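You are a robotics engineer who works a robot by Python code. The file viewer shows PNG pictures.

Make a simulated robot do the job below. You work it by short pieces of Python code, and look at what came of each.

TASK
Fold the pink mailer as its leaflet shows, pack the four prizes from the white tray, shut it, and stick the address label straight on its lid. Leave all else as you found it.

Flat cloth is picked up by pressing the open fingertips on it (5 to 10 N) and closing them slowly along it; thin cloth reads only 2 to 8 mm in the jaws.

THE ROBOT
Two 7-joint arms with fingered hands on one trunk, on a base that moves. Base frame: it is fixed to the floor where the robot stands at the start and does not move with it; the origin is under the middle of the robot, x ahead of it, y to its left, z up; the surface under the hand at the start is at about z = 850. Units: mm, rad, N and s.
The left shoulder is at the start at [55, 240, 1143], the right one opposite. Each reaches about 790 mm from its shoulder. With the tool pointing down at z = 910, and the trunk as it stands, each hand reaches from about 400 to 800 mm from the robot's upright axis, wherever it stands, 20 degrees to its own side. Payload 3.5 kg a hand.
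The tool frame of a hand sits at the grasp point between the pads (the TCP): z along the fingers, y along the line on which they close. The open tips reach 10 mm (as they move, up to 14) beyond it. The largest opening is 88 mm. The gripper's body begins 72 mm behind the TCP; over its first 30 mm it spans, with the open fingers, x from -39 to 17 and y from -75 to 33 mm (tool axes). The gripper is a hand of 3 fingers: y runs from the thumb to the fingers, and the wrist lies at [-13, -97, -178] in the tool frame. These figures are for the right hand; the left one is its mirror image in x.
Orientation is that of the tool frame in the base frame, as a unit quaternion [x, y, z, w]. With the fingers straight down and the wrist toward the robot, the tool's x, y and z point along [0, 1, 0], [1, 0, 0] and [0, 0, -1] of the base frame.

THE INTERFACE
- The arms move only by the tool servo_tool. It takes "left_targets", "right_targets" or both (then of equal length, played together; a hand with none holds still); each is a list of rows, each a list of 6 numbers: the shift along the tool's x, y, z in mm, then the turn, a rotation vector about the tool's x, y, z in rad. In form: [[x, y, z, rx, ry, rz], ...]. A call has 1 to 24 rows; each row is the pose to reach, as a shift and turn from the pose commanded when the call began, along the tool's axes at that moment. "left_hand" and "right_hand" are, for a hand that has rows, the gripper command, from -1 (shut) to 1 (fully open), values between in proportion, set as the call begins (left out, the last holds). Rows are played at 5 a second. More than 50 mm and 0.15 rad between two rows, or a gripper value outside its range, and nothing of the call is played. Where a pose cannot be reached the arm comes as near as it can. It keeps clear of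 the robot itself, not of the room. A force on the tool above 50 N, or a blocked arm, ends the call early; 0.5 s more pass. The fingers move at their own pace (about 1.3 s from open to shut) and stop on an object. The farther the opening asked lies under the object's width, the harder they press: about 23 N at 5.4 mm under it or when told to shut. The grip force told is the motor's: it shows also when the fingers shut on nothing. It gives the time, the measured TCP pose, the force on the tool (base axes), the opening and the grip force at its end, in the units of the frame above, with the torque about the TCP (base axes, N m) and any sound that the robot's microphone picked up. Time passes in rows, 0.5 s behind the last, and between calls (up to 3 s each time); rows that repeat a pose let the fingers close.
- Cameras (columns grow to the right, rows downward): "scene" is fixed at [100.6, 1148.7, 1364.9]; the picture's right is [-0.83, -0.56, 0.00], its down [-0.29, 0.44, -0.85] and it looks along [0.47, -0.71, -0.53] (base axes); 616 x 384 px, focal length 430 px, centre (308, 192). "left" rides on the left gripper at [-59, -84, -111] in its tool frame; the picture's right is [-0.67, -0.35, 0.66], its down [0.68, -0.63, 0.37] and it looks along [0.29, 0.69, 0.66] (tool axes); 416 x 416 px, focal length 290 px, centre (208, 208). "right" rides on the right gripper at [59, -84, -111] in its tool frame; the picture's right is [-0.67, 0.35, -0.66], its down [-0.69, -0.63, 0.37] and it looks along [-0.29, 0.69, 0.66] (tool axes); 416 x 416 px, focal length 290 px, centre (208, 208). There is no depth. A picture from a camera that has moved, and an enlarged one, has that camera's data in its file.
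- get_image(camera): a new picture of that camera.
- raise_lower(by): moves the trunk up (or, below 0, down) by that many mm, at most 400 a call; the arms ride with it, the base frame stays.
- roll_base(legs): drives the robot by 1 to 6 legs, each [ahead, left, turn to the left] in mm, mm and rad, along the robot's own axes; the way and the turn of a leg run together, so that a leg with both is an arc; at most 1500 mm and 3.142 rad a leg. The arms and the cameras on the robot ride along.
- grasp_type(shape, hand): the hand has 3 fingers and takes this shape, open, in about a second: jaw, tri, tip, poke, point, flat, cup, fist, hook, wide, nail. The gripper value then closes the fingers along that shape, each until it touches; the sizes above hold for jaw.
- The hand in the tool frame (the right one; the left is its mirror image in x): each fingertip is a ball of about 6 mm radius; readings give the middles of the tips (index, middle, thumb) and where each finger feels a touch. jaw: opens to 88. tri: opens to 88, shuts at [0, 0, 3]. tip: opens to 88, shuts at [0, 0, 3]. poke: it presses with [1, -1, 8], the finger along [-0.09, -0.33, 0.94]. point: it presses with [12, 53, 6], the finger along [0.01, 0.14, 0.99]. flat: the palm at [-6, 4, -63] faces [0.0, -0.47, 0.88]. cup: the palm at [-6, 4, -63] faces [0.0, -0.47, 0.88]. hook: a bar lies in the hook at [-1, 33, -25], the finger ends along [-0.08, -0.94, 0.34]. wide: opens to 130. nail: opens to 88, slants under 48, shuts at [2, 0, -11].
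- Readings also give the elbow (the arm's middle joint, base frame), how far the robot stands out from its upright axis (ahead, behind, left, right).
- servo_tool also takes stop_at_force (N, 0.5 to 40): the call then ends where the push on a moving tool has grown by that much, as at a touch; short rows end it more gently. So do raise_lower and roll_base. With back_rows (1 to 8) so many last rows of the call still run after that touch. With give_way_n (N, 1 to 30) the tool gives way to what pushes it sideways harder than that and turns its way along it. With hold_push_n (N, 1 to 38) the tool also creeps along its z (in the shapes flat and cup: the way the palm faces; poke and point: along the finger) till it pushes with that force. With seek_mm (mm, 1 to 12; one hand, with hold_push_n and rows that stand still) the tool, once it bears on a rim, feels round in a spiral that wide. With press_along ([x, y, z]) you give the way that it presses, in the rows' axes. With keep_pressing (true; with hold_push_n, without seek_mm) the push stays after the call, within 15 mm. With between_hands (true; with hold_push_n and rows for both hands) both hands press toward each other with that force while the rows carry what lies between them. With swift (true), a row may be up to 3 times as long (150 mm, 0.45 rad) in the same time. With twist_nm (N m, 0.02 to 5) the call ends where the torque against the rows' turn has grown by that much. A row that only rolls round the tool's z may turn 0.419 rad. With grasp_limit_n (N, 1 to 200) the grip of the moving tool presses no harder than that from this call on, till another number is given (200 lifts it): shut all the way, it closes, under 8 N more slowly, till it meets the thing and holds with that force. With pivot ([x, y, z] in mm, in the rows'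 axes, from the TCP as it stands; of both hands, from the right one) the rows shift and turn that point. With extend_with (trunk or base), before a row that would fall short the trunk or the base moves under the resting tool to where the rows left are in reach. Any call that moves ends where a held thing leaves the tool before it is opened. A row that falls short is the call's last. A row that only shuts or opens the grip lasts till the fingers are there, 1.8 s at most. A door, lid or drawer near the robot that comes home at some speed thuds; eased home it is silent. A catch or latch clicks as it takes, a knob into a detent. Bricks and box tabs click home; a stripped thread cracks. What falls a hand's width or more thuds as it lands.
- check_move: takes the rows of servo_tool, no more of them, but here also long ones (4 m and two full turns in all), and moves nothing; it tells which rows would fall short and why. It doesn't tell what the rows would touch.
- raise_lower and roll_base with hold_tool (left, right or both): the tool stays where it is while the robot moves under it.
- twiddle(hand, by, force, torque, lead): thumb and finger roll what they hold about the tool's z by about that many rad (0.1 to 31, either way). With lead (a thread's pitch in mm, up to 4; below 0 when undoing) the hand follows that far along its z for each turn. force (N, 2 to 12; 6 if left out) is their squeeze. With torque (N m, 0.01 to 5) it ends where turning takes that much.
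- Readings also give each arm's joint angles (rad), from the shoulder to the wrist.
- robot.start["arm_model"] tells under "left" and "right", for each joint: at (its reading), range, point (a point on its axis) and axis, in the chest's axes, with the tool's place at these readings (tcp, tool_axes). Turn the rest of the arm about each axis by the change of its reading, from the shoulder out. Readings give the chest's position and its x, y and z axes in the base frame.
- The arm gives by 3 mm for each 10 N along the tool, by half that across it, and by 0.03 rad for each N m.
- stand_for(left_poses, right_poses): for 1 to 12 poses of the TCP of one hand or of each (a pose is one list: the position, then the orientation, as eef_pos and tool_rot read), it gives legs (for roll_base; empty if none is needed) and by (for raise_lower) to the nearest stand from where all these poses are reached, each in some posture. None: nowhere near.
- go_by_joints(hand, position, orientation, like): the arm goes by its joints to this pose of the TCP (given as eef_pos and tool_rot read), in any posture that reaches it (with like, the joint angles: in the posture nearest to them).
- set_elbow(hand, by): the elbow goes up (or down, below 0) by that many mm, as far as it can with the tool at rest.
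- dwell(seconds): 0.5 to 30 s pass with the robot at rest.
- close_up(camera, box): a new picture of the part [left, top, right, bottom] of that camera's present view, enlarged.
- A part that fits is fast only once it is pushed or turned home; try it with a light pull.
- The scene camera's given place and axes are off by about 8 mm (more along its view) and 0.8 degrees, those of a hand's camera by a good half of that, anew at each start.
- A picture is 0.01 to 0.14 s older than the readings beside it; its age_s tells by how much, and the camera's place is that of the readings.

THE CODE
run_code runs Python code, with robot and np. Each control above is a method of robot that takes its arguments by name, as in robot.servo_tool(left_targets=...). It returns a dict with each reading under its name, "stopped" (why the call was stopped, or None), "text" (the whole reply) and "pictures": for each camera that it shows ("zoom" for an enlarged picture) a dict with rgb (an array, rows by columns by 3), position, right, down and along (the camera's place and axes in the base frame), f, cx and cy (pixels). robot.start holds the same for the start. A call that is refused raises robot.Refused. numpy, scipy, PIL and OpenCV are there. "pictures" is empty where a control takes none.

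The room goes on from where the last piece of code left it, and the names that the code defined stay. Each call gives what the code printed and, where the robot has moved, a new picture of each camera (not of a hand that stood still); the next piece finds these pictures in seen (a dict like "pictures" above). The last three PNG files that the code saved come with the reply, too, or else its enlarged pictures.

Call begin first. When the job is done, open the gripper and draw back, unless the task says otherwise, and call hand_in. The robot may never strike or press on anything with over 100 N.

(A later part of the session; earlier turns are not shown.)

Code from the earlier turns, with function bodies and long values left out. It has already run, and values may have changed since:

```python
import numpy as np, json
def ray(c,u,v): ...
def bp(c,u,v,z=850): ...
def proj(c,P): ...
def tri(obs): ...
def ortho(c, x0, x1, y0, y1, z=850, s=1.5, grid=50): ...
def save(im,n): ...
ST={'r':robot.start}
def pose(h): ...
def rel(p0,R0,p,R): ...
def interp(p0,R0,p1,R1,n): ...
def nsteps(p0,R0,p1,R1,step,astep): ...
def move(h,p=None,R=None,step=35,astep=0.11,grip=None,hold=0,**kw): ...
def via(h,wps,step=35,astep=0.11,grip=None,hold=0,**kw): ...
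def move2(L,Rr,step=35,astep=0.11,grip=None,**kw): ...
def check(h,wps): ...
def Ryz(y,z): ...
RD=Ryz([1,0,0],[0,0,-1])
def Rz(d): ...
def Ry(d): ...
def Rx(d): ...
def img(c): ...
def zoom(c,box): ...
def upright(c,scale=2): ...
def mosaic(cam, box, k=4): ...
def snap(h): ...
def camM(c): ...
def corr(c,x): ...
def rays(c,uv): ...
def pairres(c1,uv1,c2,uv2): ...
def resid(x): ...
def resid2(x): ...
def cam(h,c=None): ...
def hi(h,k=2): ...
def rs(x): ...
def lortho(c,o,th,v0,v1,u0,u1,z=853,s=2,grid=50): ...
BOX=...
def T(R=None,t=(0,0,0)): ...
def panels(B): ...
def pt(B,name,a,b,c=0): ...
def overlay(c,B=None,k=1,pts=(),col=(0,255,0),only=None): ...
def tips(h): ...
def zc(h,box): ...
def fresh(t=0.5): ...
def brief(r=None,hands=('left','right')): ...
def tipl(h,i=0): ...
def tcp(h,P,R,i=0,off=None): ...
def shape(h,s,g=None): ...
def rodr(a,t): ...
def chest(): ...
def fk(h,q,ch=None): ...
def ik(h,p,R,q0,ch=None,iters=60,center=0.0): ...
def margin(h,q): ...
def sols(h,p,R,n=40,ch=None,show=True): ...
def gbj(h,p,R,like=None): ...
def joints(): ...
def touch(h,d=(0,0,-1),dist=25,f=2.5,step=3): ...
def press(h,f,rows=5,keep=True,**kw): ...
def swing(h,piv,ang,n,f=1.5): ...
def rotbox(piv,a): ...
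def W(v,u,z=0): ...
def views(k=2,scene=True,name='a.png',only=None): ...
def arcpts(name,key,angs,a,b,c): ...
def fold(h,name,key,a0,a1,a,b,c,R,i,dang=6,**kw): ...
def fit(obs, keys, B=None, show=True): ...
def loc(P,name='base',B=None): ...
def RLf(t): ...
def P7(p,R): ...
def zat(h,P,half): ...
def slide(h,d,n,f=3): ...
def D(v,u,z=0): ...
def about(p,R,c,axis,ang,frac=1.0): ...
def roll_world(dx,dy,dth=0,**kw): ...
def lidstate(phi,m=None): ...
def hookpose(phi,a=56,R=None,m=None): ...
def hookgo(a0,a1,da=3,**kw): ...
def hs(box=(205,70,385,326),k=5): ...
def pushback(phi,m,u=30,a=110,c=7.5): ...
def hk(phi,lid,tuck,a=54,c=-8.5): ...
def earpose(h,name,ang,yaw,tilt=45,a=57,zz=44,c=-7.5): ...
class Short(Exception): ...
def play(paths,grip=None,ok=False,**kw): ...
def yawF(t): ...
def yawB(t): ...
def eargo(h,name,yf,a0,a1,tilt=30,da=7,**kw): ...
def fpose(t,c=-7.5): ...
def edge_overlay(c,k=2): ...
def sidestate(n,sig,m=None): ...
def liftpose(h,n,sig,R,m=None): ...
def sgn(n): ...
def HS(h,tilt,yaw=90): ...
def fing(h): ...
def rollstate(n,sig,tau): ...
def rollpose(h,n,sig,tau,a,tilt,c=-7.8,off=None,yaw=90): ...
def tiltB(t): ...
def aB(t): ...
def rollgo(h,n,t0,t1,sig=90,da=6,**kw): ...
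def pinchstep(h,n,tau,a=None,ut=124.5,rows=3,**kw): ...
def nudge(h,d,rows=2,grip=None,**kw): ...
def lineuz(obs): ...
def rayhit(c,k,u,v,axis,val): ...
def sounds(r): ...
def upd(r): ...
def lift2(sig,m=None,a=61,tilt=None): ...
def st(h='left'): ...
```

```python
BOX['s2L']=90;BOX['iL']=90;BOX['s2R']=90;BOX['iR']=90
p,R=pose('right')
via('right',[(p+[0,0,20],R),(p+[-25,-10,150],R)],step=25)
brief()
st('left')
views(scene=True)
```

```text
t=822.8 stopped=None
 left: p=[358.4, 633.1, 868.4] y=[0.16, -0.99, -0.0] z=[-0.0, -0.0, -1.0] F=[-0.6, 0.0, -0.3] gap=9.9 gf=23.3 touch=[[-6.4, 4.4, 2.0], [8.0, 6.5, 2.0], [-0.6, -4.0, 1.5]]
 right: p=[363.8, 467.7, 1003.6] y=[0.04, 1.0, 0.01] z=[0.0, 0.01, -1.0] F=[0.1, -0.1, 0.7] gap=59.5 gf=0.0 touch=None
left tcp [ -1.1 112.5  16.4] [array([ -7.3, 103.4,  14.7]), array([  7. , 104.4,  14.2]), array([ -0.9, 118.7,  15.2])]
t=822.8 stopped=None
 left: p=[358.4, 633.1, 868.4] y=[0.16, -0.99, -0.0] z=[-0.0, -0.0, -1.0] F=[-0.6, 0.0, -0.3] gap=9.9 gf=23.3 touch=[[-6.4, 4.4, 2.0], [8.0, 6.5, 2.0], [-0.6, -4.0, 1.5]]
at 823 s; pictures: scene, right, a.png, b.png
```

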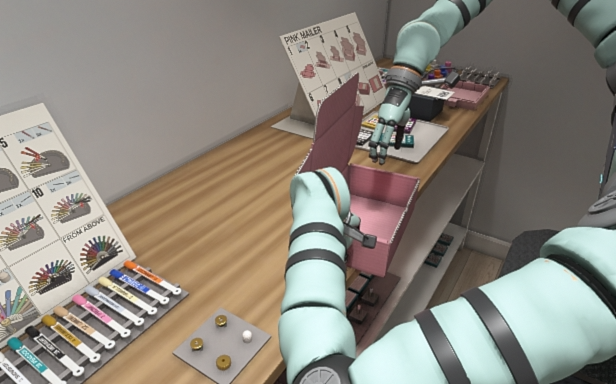

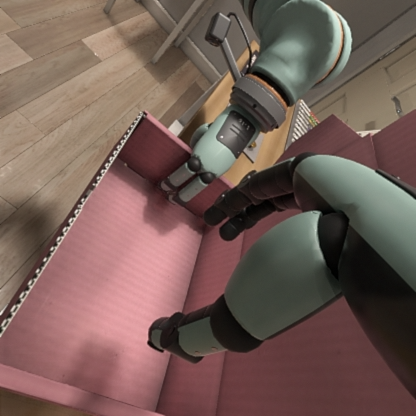

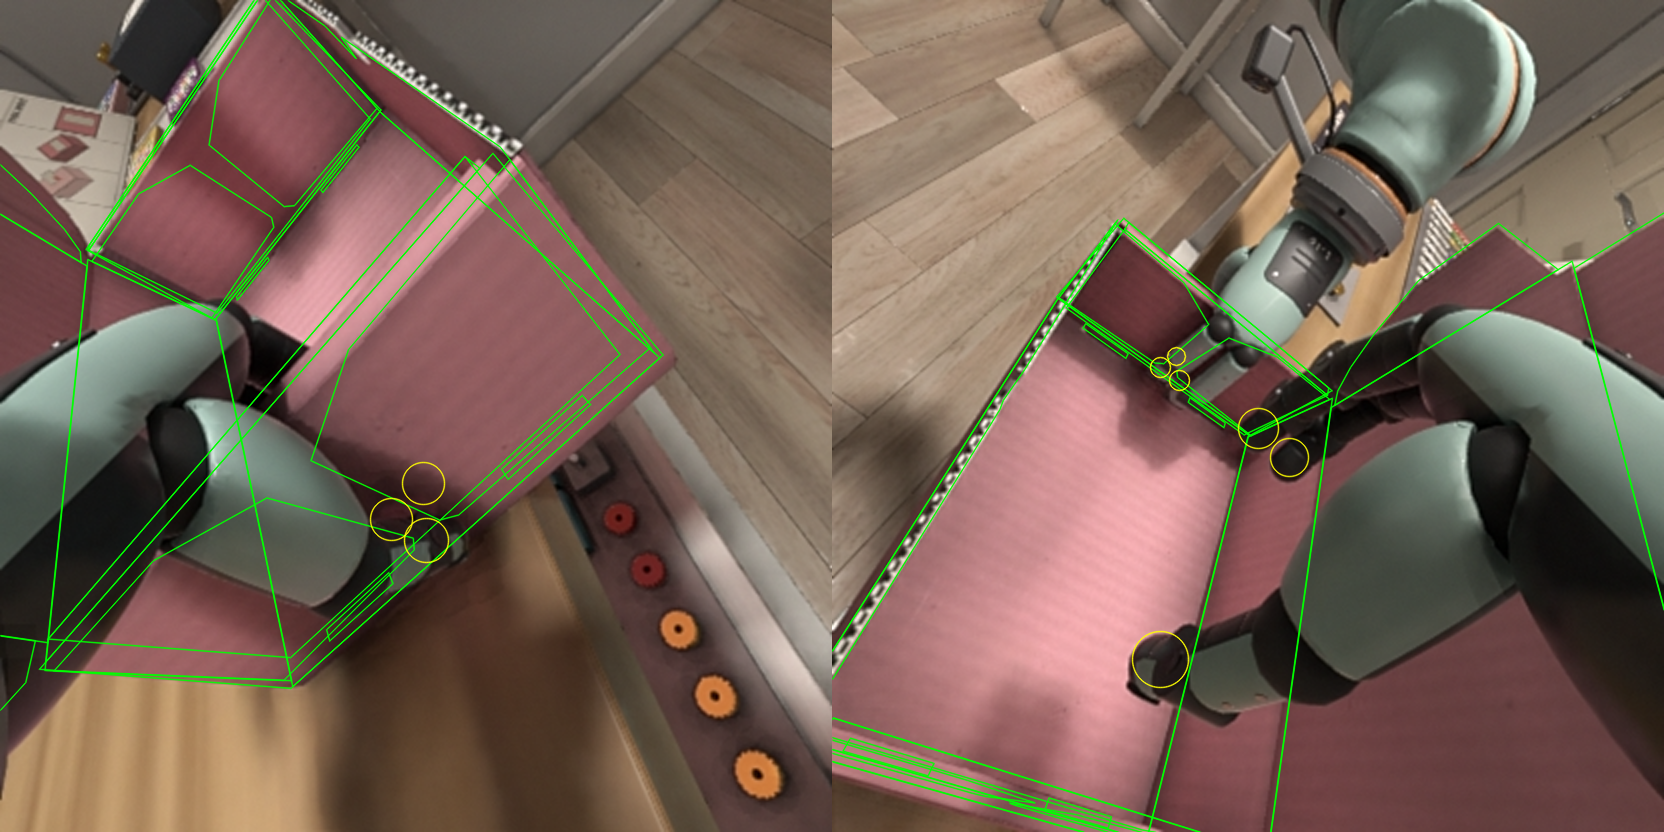

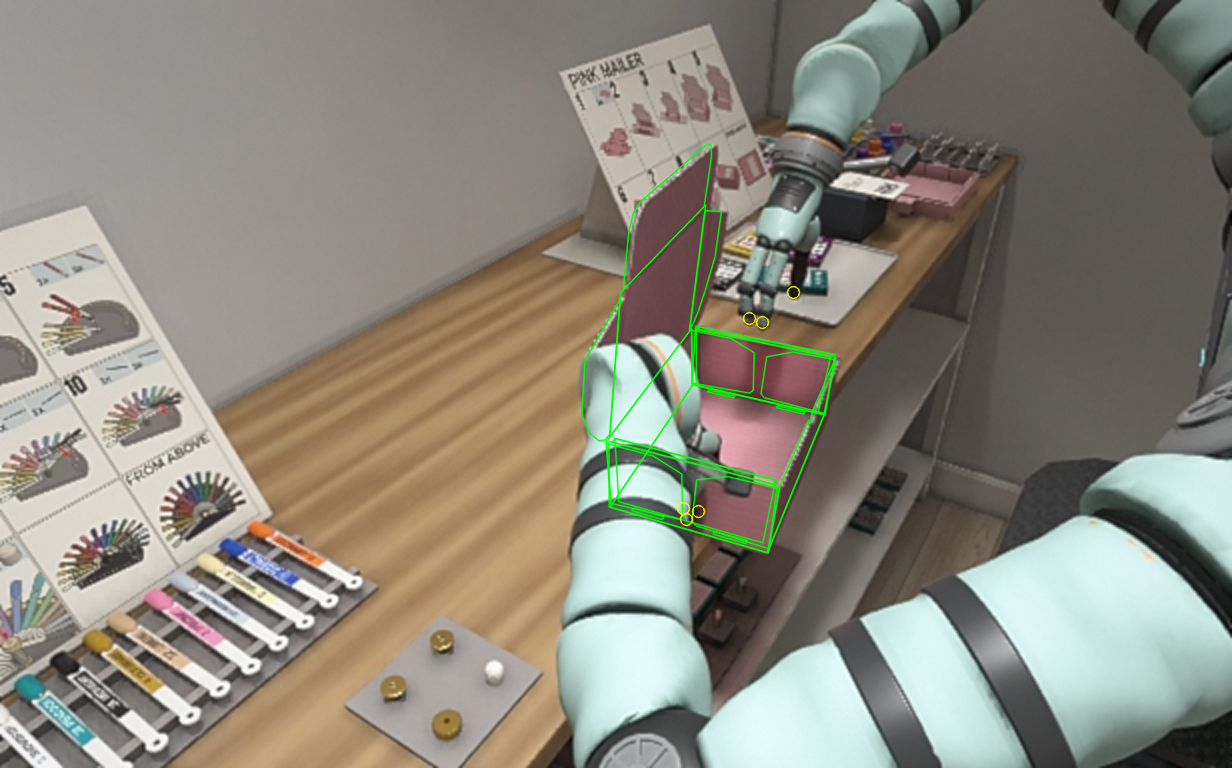

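```python
p,R=pose('left')
l0=loc(p)
Rn=Rz(-BOX['th'])@R
o=np.array([470,500,852.])
pn=o+l0
print(check('left',[(pn,Rn)]))
move('left',pn,Rn,step=8,astep=0.02,hold=2)
BOX['o']=o;BOX['th']=0.
st('left')
views(scene=True)
```

```text
Traceback (most recent call last):
  File "code106", line 3, in <module>
    Rn=Rz(-BOX['th'])@R
       ~~~~~~~~~~~~~~^~
TypeError: unsupported operand type(s) for @: 'scipy.spatial.transform._rotation.Rotation' and 'scipy.spatial.transform._rotation.Rotation'
at 823 s; pictures: none, as the robot has not moved
```

```python
p,R=pose('left')
l0=loc(p)
Rn=Rz(-BOX['th'])*R
o=np.array([470,500,852.])
pn=o+l0
print(check('left',[(pn,Rn)]))
move('left',pn,Rn,step=8,astep=0.02,hold=2)
BOX['o']=o;BOX['th']=0.
st('left')
views(scene=True)
```

```text
every row is in reach
left fingertips at the last pose, as now bent (base frame): [[461.0, 603.0, 867.0], [475.0, 603.0, 867.0], [467.0, 619.0, 868.0]]
left tcp [ -2.9 111.6  18.9] [array([ -8.4, 103.2,  17. ]), array([  7.3, 102. ,  18.5]), array([ -2.7, 117.8,  17.8])]
t=827.0 stopped=None
 left: p=[467.1, 611.6, 870.9] y=[0.0, -1.0, -0.01] z=[0.0, 0.01, -1.0] F=[0.02, 0.0, -0.22] gap=9.6 gf=22.8 touch=[[-6.6, 4.9, 2.2], [10.4, 6.5, 1.6], [-0.2, -4.3, 1.3]]
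at 827 s; pictures: scene, left, a.png, b.png
```

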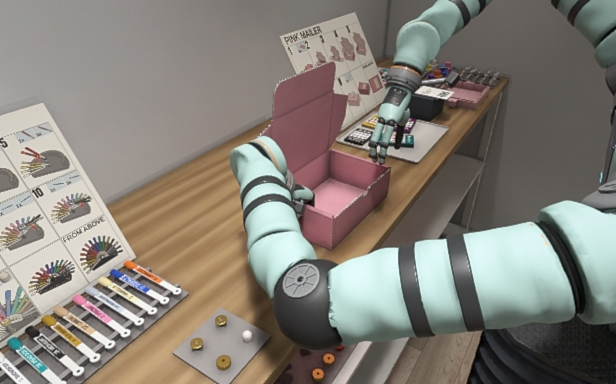

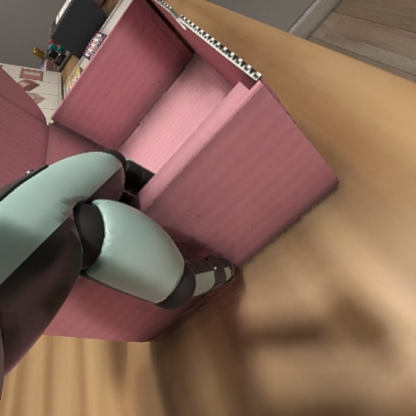

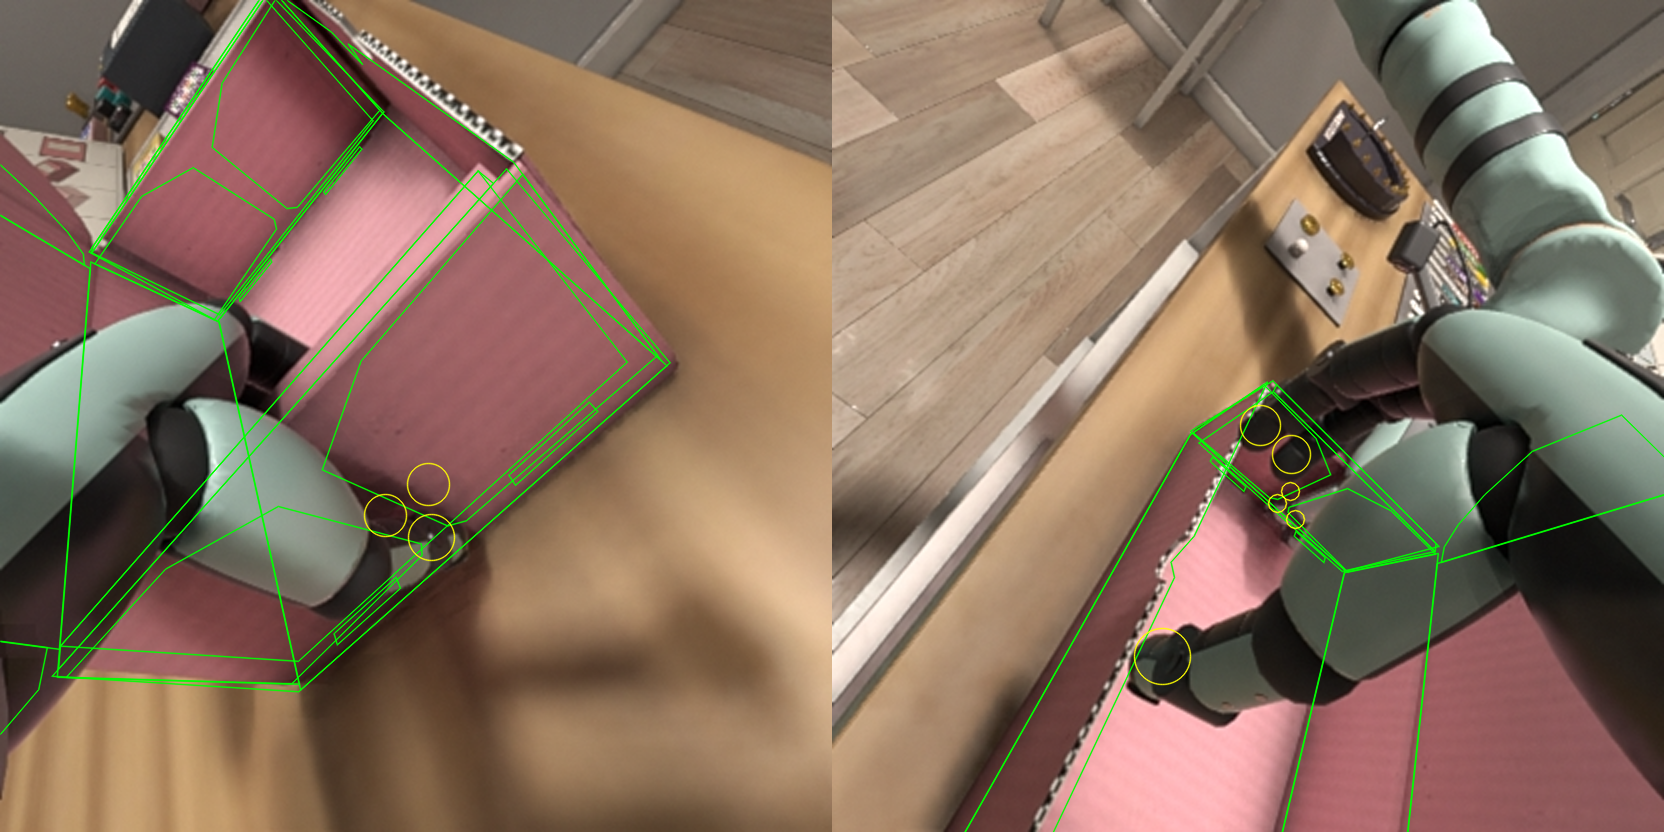

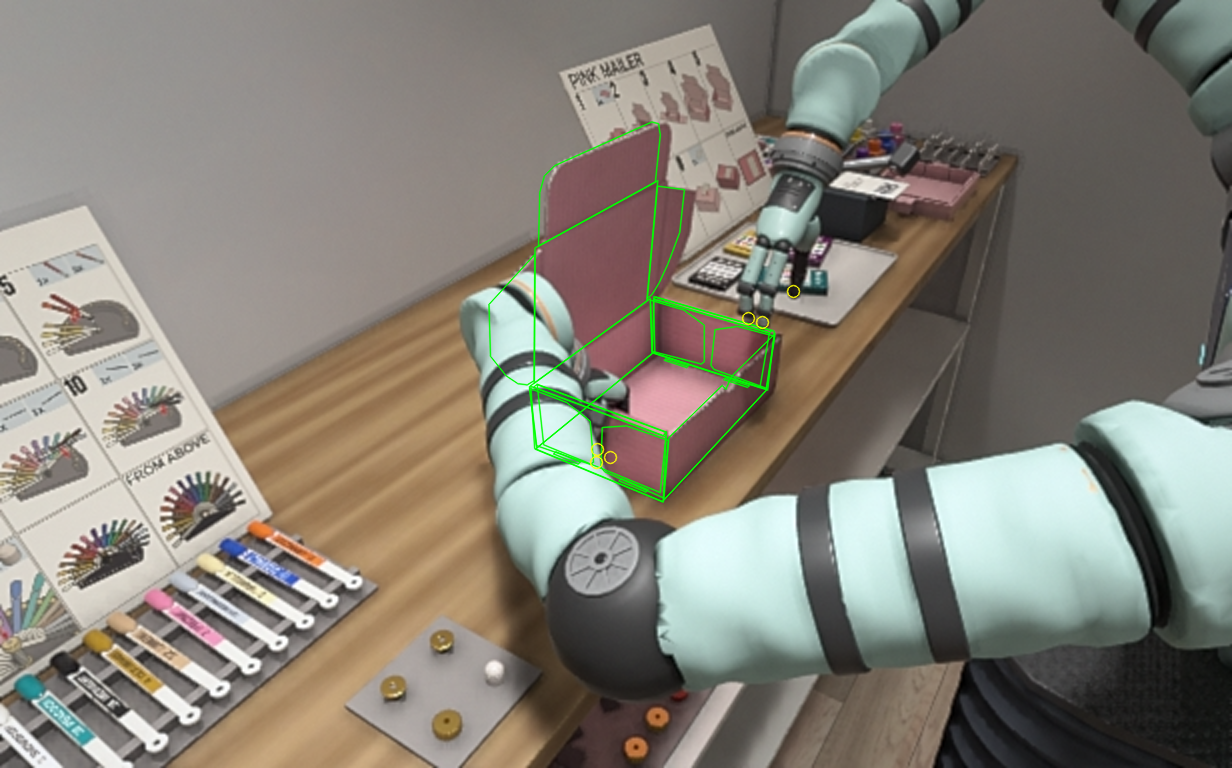

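```python
press('left',8)
st('left')
for t,P in [(15,W(62,0,272)),(35,W(30,0,255)),(60,W(0,0,210))]:
    for yaw in [0]:
        print('tilt',t)
        sols('right',P,Rz(yaw)*Ry(-t)*RD)
im=hs((250,50,410,260),5); save(im,'a.png')
```

```text
SOUND ['heard: click, click']
left tcp [ -1.8 111.8  14.7] [array([ -7.3, 103.4,  12.8]), array([  8.4, 102.2,  14.3]), array([ -1.3, 119.4,  13.8])]
t=828.2 stopped=None
 left: p=[468.2, 611.8, 866.7] y=[0.0, -1.0, -0.01] z=[0.0, 0.01, -1.0] F=[0.42, 0.47, 5.61] gap=10.0 gf=23.2 touch=[[-5.8, 4.9, 2.0], [10.6, 6.1, 0.7], [-0.1, -3.5, 1.1]]
 left_still pressing with: 8
 heard: click, click
tilt 15
   [1.86, 0.74, -1.26, 1.63, 1.46, -1.69, 1.86] margin 0.88 elbow [ 290.7  219.9 1241.9]
   [2.28, 0.75, -1.85, 1.63, -2.24, 1.22, -1.93] margin 0.62 elbow [ 251.3  246.8 1340.1]
   [1.29, -0.04, -0.1, 1.6, 0.69, -2.33, 1.25] margin 0.36 elbow [ 270.9  374.9 1035.6]
   [1.29, -0.23, 0.09, 1.6, 1.94, 2.24, 2.54] margin 0.17 elbow [ 249.1  420.6 1030.7]
tilt 35
   [1.57, 0.71, -1.1, 1.98, 1.01, -2.0, 2.12] margin 0.53 elbow [ 297.   203.2 1158.1]
   [1.05, 0.11, -0.42, 1.96, 0.44, -2.06, 1.31] margin 0.52 elbow [249.4 316.9 976.1]
   [0.94, -0.23, -0.19, 1.95, 2.04, 1.86, 2.81] margin 0.17 elbow [199.9 401.5 949.9]
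   [2.41, 0.69, -2.09, 1.98, -2.81, 1.38, -1.33] margin 0.05 elbow [ 235.5  270.1 1365.8]
tilt 60
   [0.64, 0.11, -0.63, 2.09, -0.41, -1.38, 1.18] margin 0.43 elbow [157.1 291.2 888.1]
   [1.06, 0.52, -1.03, 2.11, 0.03, -1.91, 1.89] margin 0.41 elbow [252.4 208.7 997.3]
   [1.15, 0.57, -1.12, 2.11, 1.95, 2.0, -2.43] margin 0.40 elbow [ 265.4  203.1 1024.2]
   [2.36, 0.33, -2.34, 2.1, 1.16, -2.15, -2.8] margin 0.20 elbow [ 254.9  364.6 1326.6]
Traceback (most recent call last):
  File "code108", line 7, in <module>
    im=hs((250,50,410,260),5); save(im,'a.png')
                               ~~~~^^^^^^^^^^^^
  File "code2", line 42, in save
    def save(im,n): Image.fromarray(np.ascontiguousarray(im)).save(n)
                    ~~~~~~~~~~~~~~~^^^^^^^^^^^^^^^^^^^^^^^^^^
TypeError: Cannot handle this data type: (1, 1), |O
at 828 s; pictures: scene, left, 1084_zoom.png, 1085_zoom.png, 1086_zoom.png
```

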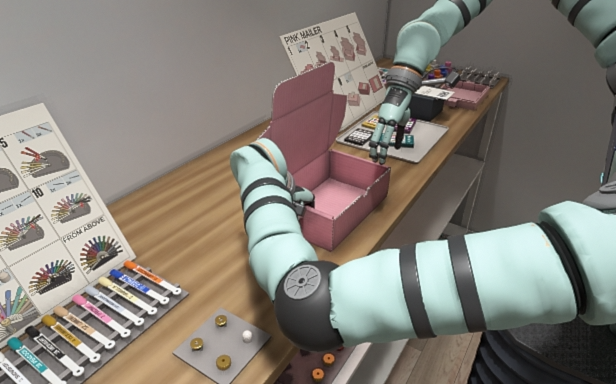

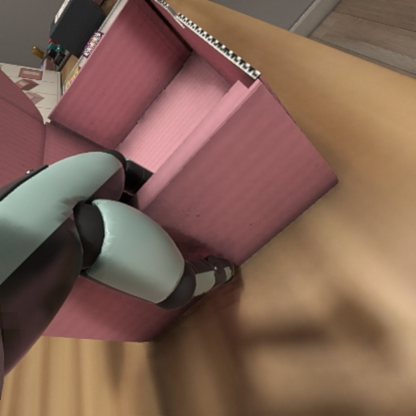

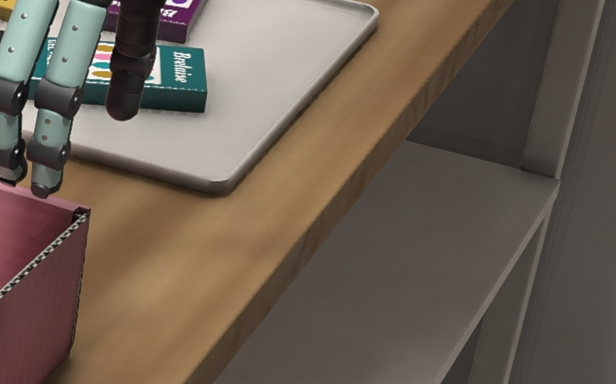

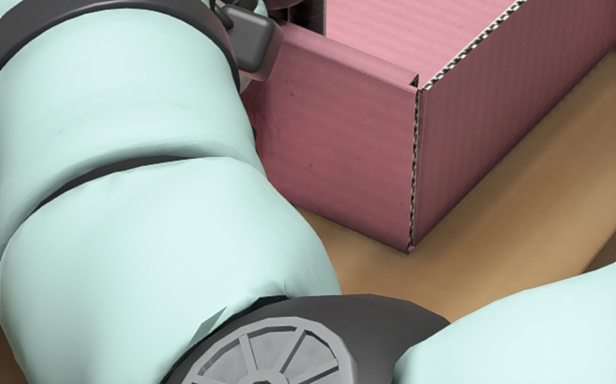

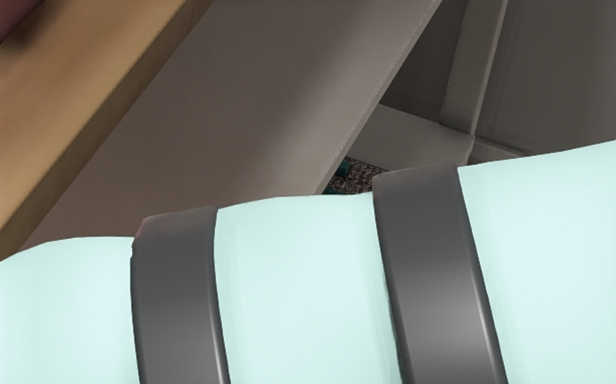

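```python
p,R=pose('right')
via('right',[(p+[-20,-30,70],R),(np.array([300,380,1100.]),R)])
gbj('right',np.array([360,420,1160.]),Ry(-15)*RD,[1.86,0.74,-1.26,1.9,1.46,-1.69,1.86])
brief(); joints()
c=hs((250,50,410,260),5)
save(overlay(c),'b.png')
views(scene=False)
```

```text
t=833.1 stopped=None
 left: p=[467.7, 611.6, 866.4] y=[0.0, -1.0, -0.01] z=[0.0, 0.01, -1.0] F=[-0.8, 1.2, 8.2] gap=10.0 gf=23.1 touch=[[-4.4, 5.0, 2.1], [10.1, 6.6, 0.8], [0.0, -3.7, 1.0]]
 right: p=[359.9, 419.4, 1160.2] y=[0.97, -0.0, 0.26] z=[0.26, 0.0, -0.97] F=[-0.4, -0.6, 0.2] gap=59.2 gf=0.0 touch=None
 left_still pressing with: 8
left [1.115, 0.696, -0.86, 1.384, -1.929, 1.431, 1.861] elbow [252.8, 885.7, 1038.5]
right [2.054, 1.192, -1.225, 2.361, 1.881, -1.932, 2.272] elbow [209.6, 118.3, 1303.8]
at 833 s; pictures: scene, right, b.png, a.png
```

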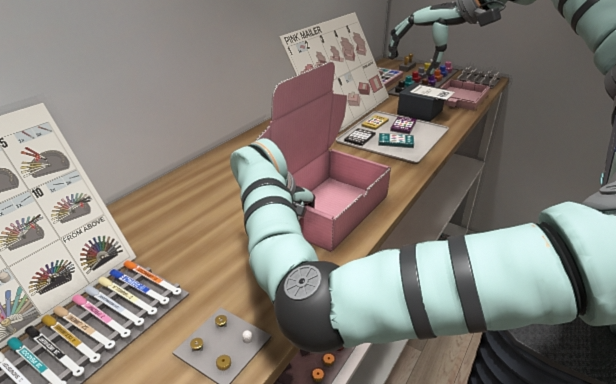

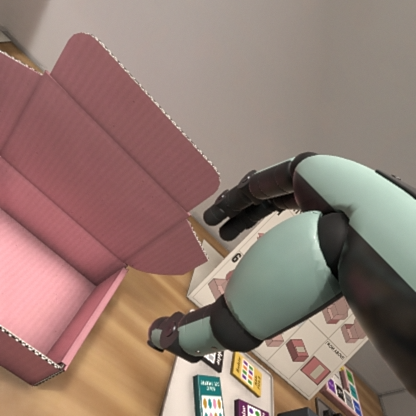

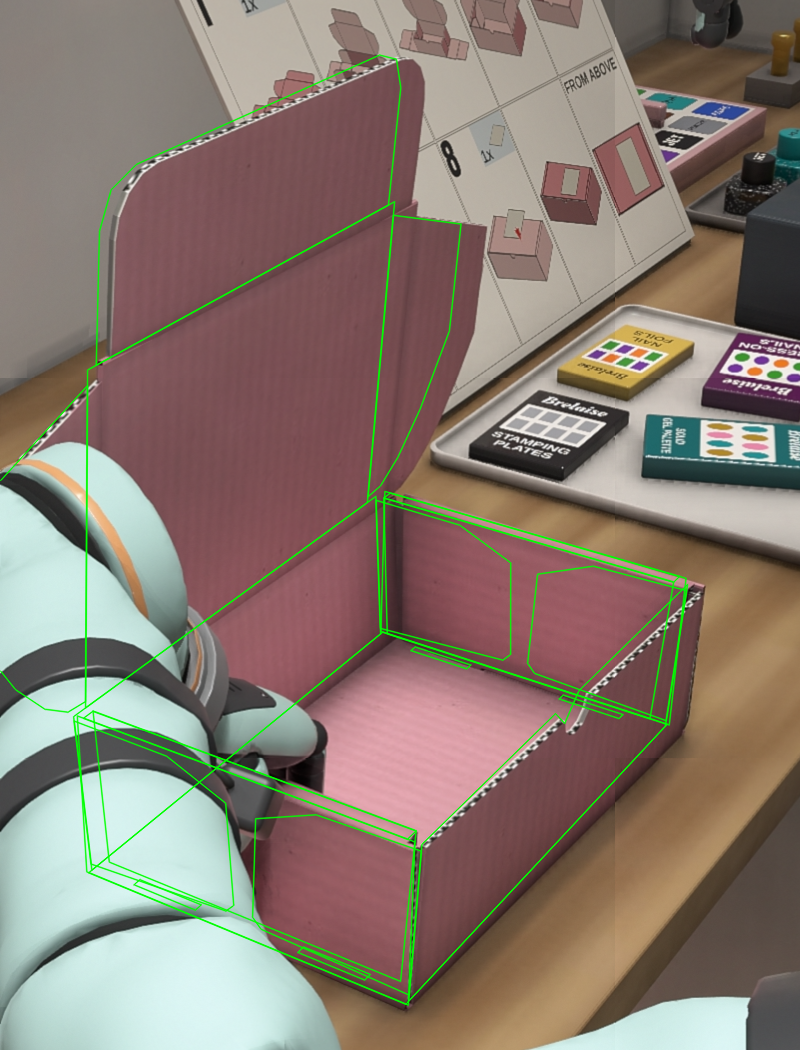

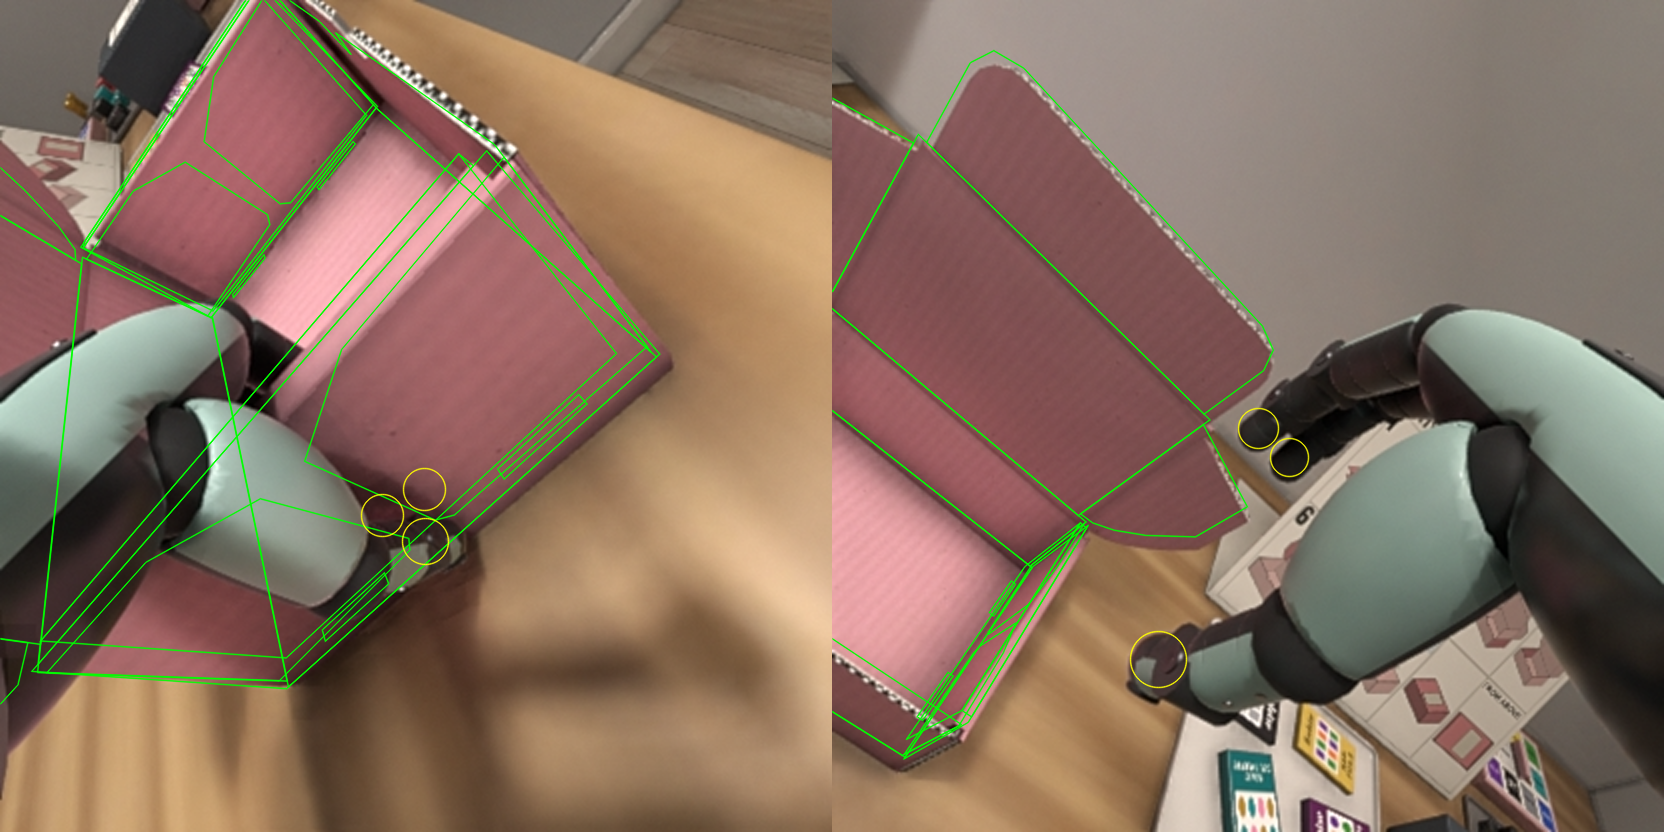

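```python
cr=cam('right'); cl=cam('left')
obs=[(c,1,'base',(-74,114.5),(410,1003)),(c,1,'base',(-74,-114.5),(686,735)),(c,1,'front',(73,-112.5),(700,590)),(c,1,'front',(73,112.5),(421,846)),
(c,1,'tuck',(0,-100),(412,205)),(c,1,'tuck',(0,100),(108,358)),(c,1,'wingR',(63,115),(486,226)),(c,1,'wingR',(63,63),(476,334)),
(cr,2,'wingR',(63,115),(1250-832,520)),(cr,2,'base',(-74,-114.5),(905-832,768)),(cr,2,'front',(73,-112.5),(957-832,738)),(cr,2,'tuck',(0,100),(932-832,145)),
(cl,2,'base',(-74,114.5),(672,365)),(cl,2,'front',(73,112.5),(514,150))]
for o_ in obs: print(o_[2],o_[3],np.round(np.array(proj(o_[0],pt(BOX,o_[2],*o_[3])))*o_[1]),o_[4])
B=fit(obs,['x','y','th','lid','back','front','wingR'])
print(B)
```

```text
base (-74, 114.5) [ 406. 1004.] (410, 1003)
base (-74, -114.5) [667. 724.] (686, 735)
front (73, -112.5) [422. 844.] (700, 590)
front (73, 112.5) [688. 585.] (421, 846)
tuck (0, -100) [388. 205.] (412, 205)
tuck (0, 100) [ 96. 365.] (108, 358)
wingR (63, 115) [461. 224.] (486, 226)
wingR (63, 63) [449. 331.] (476, 334)
wingR (63, 115) [415. 507.] (418, 520)
base (-74, -114.5) [ 73. 757.] (73, 768)
front (73, -112.5) [-326.  422.] (125, 738)
tuck (0, 100) [ 95. 143.] (100, 145)
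base (-74, 114.5) [657. 357.] (672, 365)
front (73, 112.5) [264. -18.] (514, 150)
{'x': np.float64(466.4), 'y': np.float64(496.7), 'th': np.float64(-0.7), 'lid': np.float64(0.7), 'back': np.float64(91.1), 'front': np.float64(-33.8), 'wingR': np.float64(2.6)} res [   1.8   -0.1   -2.8   -4.4  -53.3  204.3  165.    -0.1   -3.2   -0.5    0.7    1.5   -0.4   -0.3    0.2   -0.2   -0.5    0.4   -1.2    0.2 -270.
  -36.7   -1.     2.1   -3.6   -5.    -2.1  -47.7]
{'o': array([466.4, 496.7, 852. ]), 'th': np.float64(-0.6586289043575143), 'front': np.float64(-33.80393441852969), 'back': np.float64(91.0725385805329), 'lid': np.float64(0.6959565577219127), 'tuck': 1, 'wingL': 0, 'wingR': np.float64(2.6225317284313983), 'eFL': np.float64(89.87738486637937), 'eFR': 90, 'eBL': np.float64(90.06413453766297), 'eBR': 90, 'sL': 90, 'sR': 90, 's2L': 90, 's2R': 90, 'iL': 90, 'iR': 90}
at 833 s; pictures: none, as the robot has not moved
```

```python
obs=[(o_[0],o_[1],o_[2],(o_[3][0],-o_[3][1]) if o_[2]=='front' else o_[3],o_[4]) for o_ in obs]
BOX['front']=88
B=fit(obs,['x','y','th','lid','back','front','wingR'])
BOX.update(B)
save(overlay(c),'b.png')
views(scene=False)
print(pt(BOX,'tuck',0,0),pt(BOX,'tuck',68,0),pt(BOX,'lid',0,0))
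```

```text
{'x': np.float64(465.9), 'y': np.float64(498.1), 'th': np.float64(-1.6), 'lid': np.float64(0.6), 'back': np.float64(91.2), 'front': np.float64(88.5), 'wingR': np.float64(-0.6)} res [-0.8  0.8 -1.7 -2.5  0.5 -0.5  0.3 -0.4 -1.2  0.1 -0.1  1.4 -0.4 -0.3  0.2 -0.2 -0.7  0.3 -5.1  1.2 -1.8 -0.7 -0.8  1.8 -3.  -2.5 -3.  -0.9]
[ 533.7  496.2 1067.9] [ 530.3  496.3 1135.8] [538.3 496.1 924. ]
at 833 s; pictures: b.png, a.png
```

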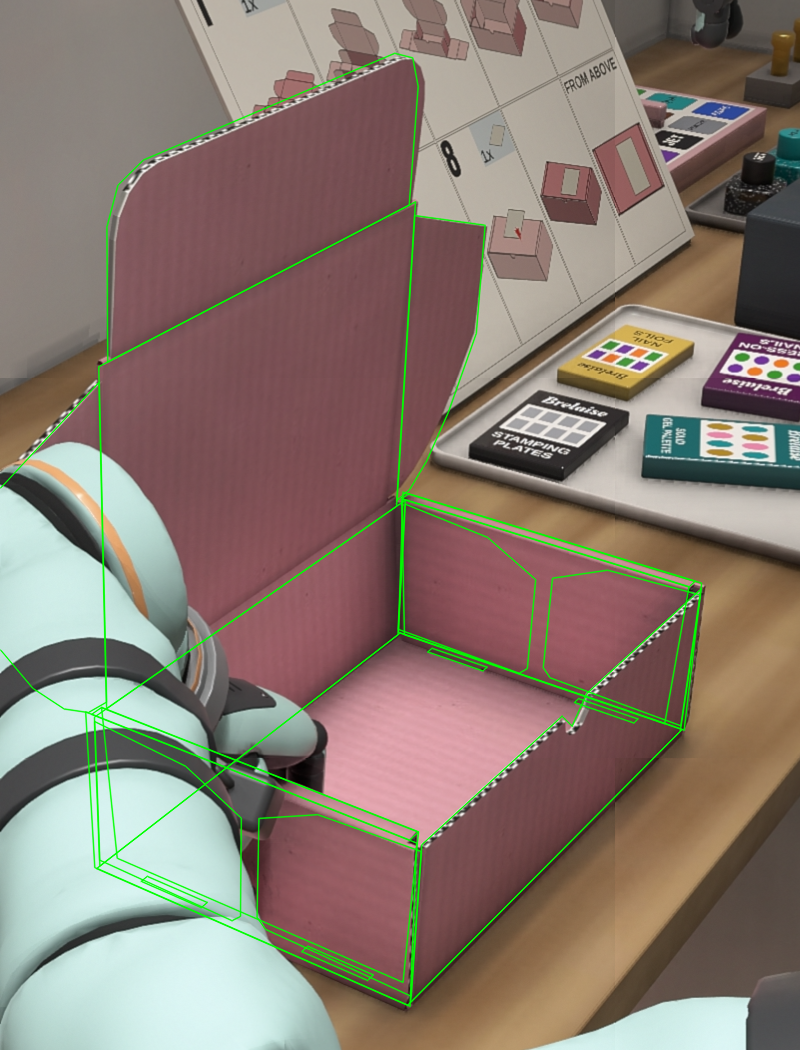

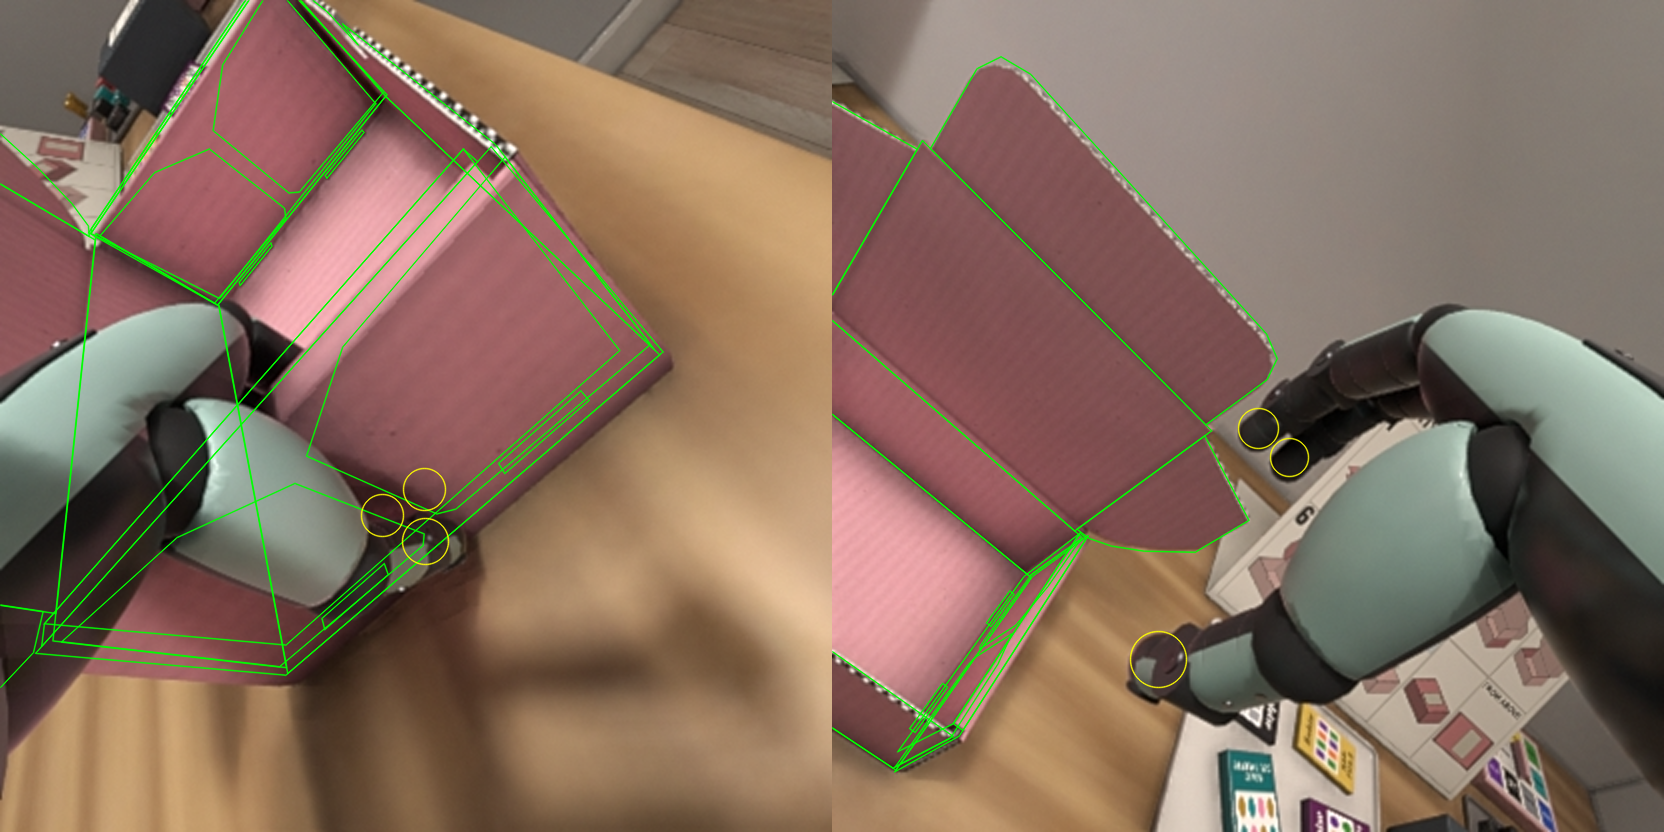

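```python
def tuckpose(lid,tau,t,a=52,b=10):
    B=dict(BOX); B['lid']=lid; B['tuck']=tau
    P=pt(B,'tuck',a,b,-1.2)
    R=Rz(BOX['th'])*Ry(-t)*RD
    return P-R.apply([0,0,3]),R
print(loc(pt(BOX,'tuck',52,10,0)),loc(pt(BOX,'tuck',52,10,-2.5)))
p1,R1=tuckpose(BOX['lid'],1,12)
wps=[(np.array([420,480,1185.]),R1),(p1+[-6,0,50],R1),(p1,R1)]
print(check('right',wps+[tuckpose(-5,40,35),tuckpose(-10,70,52),tuckpose(-10,100,66)]))
via('right',wps[:2],grip=50/44-1)
via('right',wps[2:],step=15,stop_at_force=4)
brief();joints()
views(scene=True)
```

```text
[ 65.3  10.  267.8] [ 67.7  10.  268. ]
every row is in reach
right fingertips at the last pose, as now bent (base frame): [[523.0, 512.0, 1099.0], [523.0, 498.0, 1099.0], [493.0, 508.0, 1033.0]]
t=837.4 stopped=None
 left: p=[466.9, 611.0, 867.3] y=[0.0, -1.0, -0.01] z=[0.0, 0.01, -1.0] F=[-0.2, -0.6, 7.8] gap=10.0 gf=23.0 touch=[[-3.1, 6.1, 1.7], [9.9, 6.7, 0.2], [0.6, -3.8, 0.5]]
 right: p=[534.3, 508.2, 1120.7] y=[0.98, -0.03, 0.21] z=[0.21, -0.01, -0.98] F=[-0.1, -0.3, 0.6] gap=50.2 gf=0.0 touch=None
 left_still pressing with: 8
left [1.112, 0.695, -0.862, 1.384, -1.93, 1.428, 1.862] elbow [253.5, 888.9, 1039.9]
right [1.862, 0.707, -1.243, 1.583, 1.517, -1.744, 1.871] elbow [292.3, 232.6, 1239.6]
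at 837 s; pictures: scene, right, a.png, b.png
```

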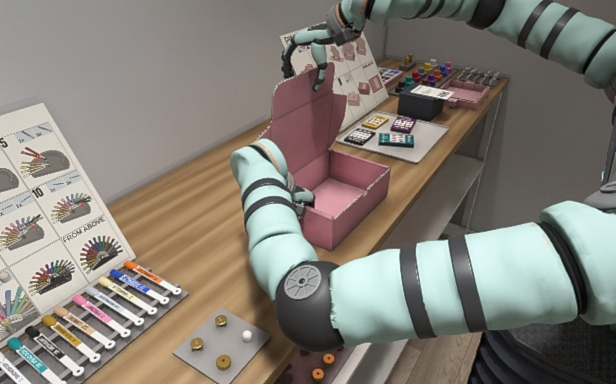

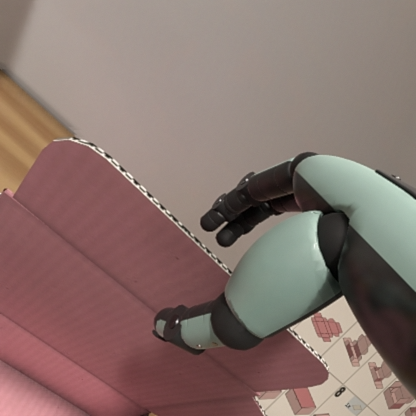

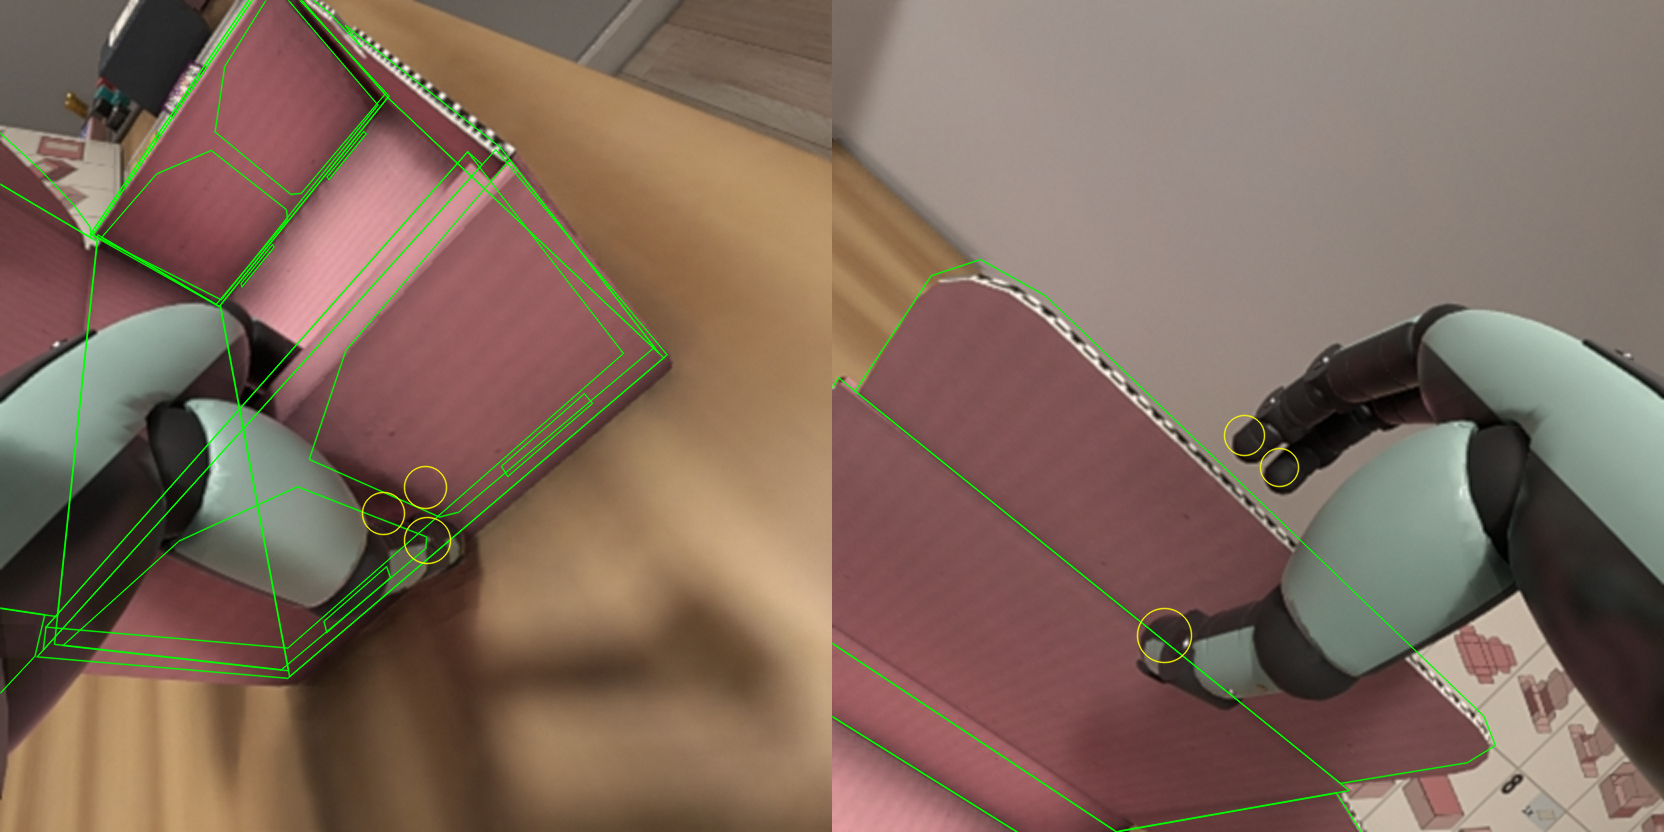

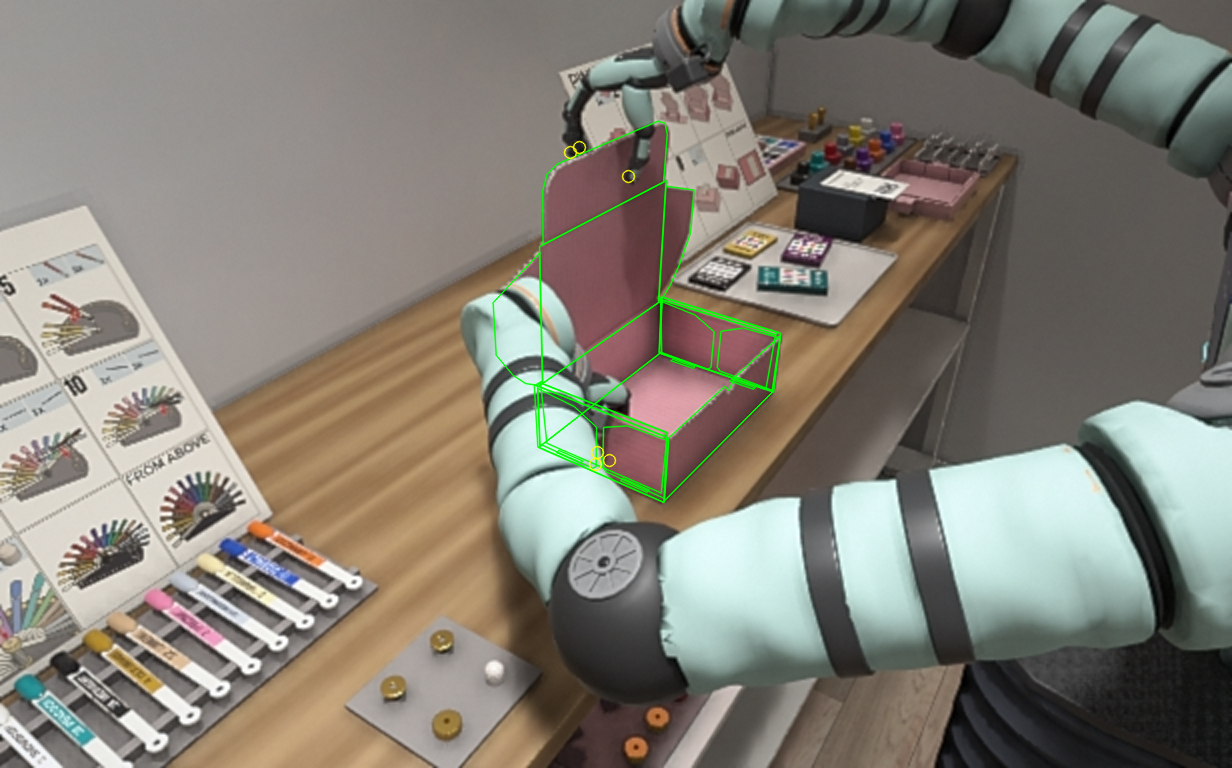

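```python
A=49
p1,R1=tuckpose(0.6,1,12,a=A)
move('right',p1,R1,grip=-1,hold=7,grasp_limit_n=15)
brief(hands=['right'])
for tau,t,lid in [(12,19,0.6),(24,27,0),(36,34,-1),(48,41,-2)]:
    p,R=tuckpose(lid,tau,t,a=A)
    move('right',p,R,step=8,astep=0.06,hold=1)
    print(tau,ST['r']['right_contact_force'],ST['r']['right_moment'],ST['r']['right_finger_gap'],ST['r']['left_contact_force'],np.round(pose('right')[0]-p,1))
BOX['lid']=-2;BOX['tuck']=48
views(scene=True)
```

```text
t=839.4 stopped=None
 right: p=[531.8, 504.9, 1120.4] y=[0.98, -0.03, 0.2] z=[0.2, -0.0, -0.98] F=[0.0, -0.06, 0.03] gap=0.0 gf=1.0 touch=[[4.2, -0.6, 3.6], [-9.5, -1.1, 2.8], [-0.4, -4.1, 4.0]]
 left_still pressing with: 8
12 [0.2, 0.6, 0.7] [-0.01, 0.06, 0.02] 0.0 [-2.1, 0.2, 7.1] [ 0.2 -2.   1.1]
24 [-1.2, -1.7, 5.6] [-0.05, 0.1, -0.01] 0.0 [-0.5, 1.9, 8.0] [-1.3  0.1  3.5]
36 [-3.3, -4.3, 15.1] [0.01, 0.1, -0.01] 0.0 [2.3, -0.4, 8.6] [-1.   0.1  2.9]
48 [-4.8, -3.7, 20.0] [0.01, -0.02, -0.03] 0.0 [2.9, 0.4, 7.6] [ 0.5 -1.8  4.4]
at 844 s; pictures: scene, right, a.png, b.png
```

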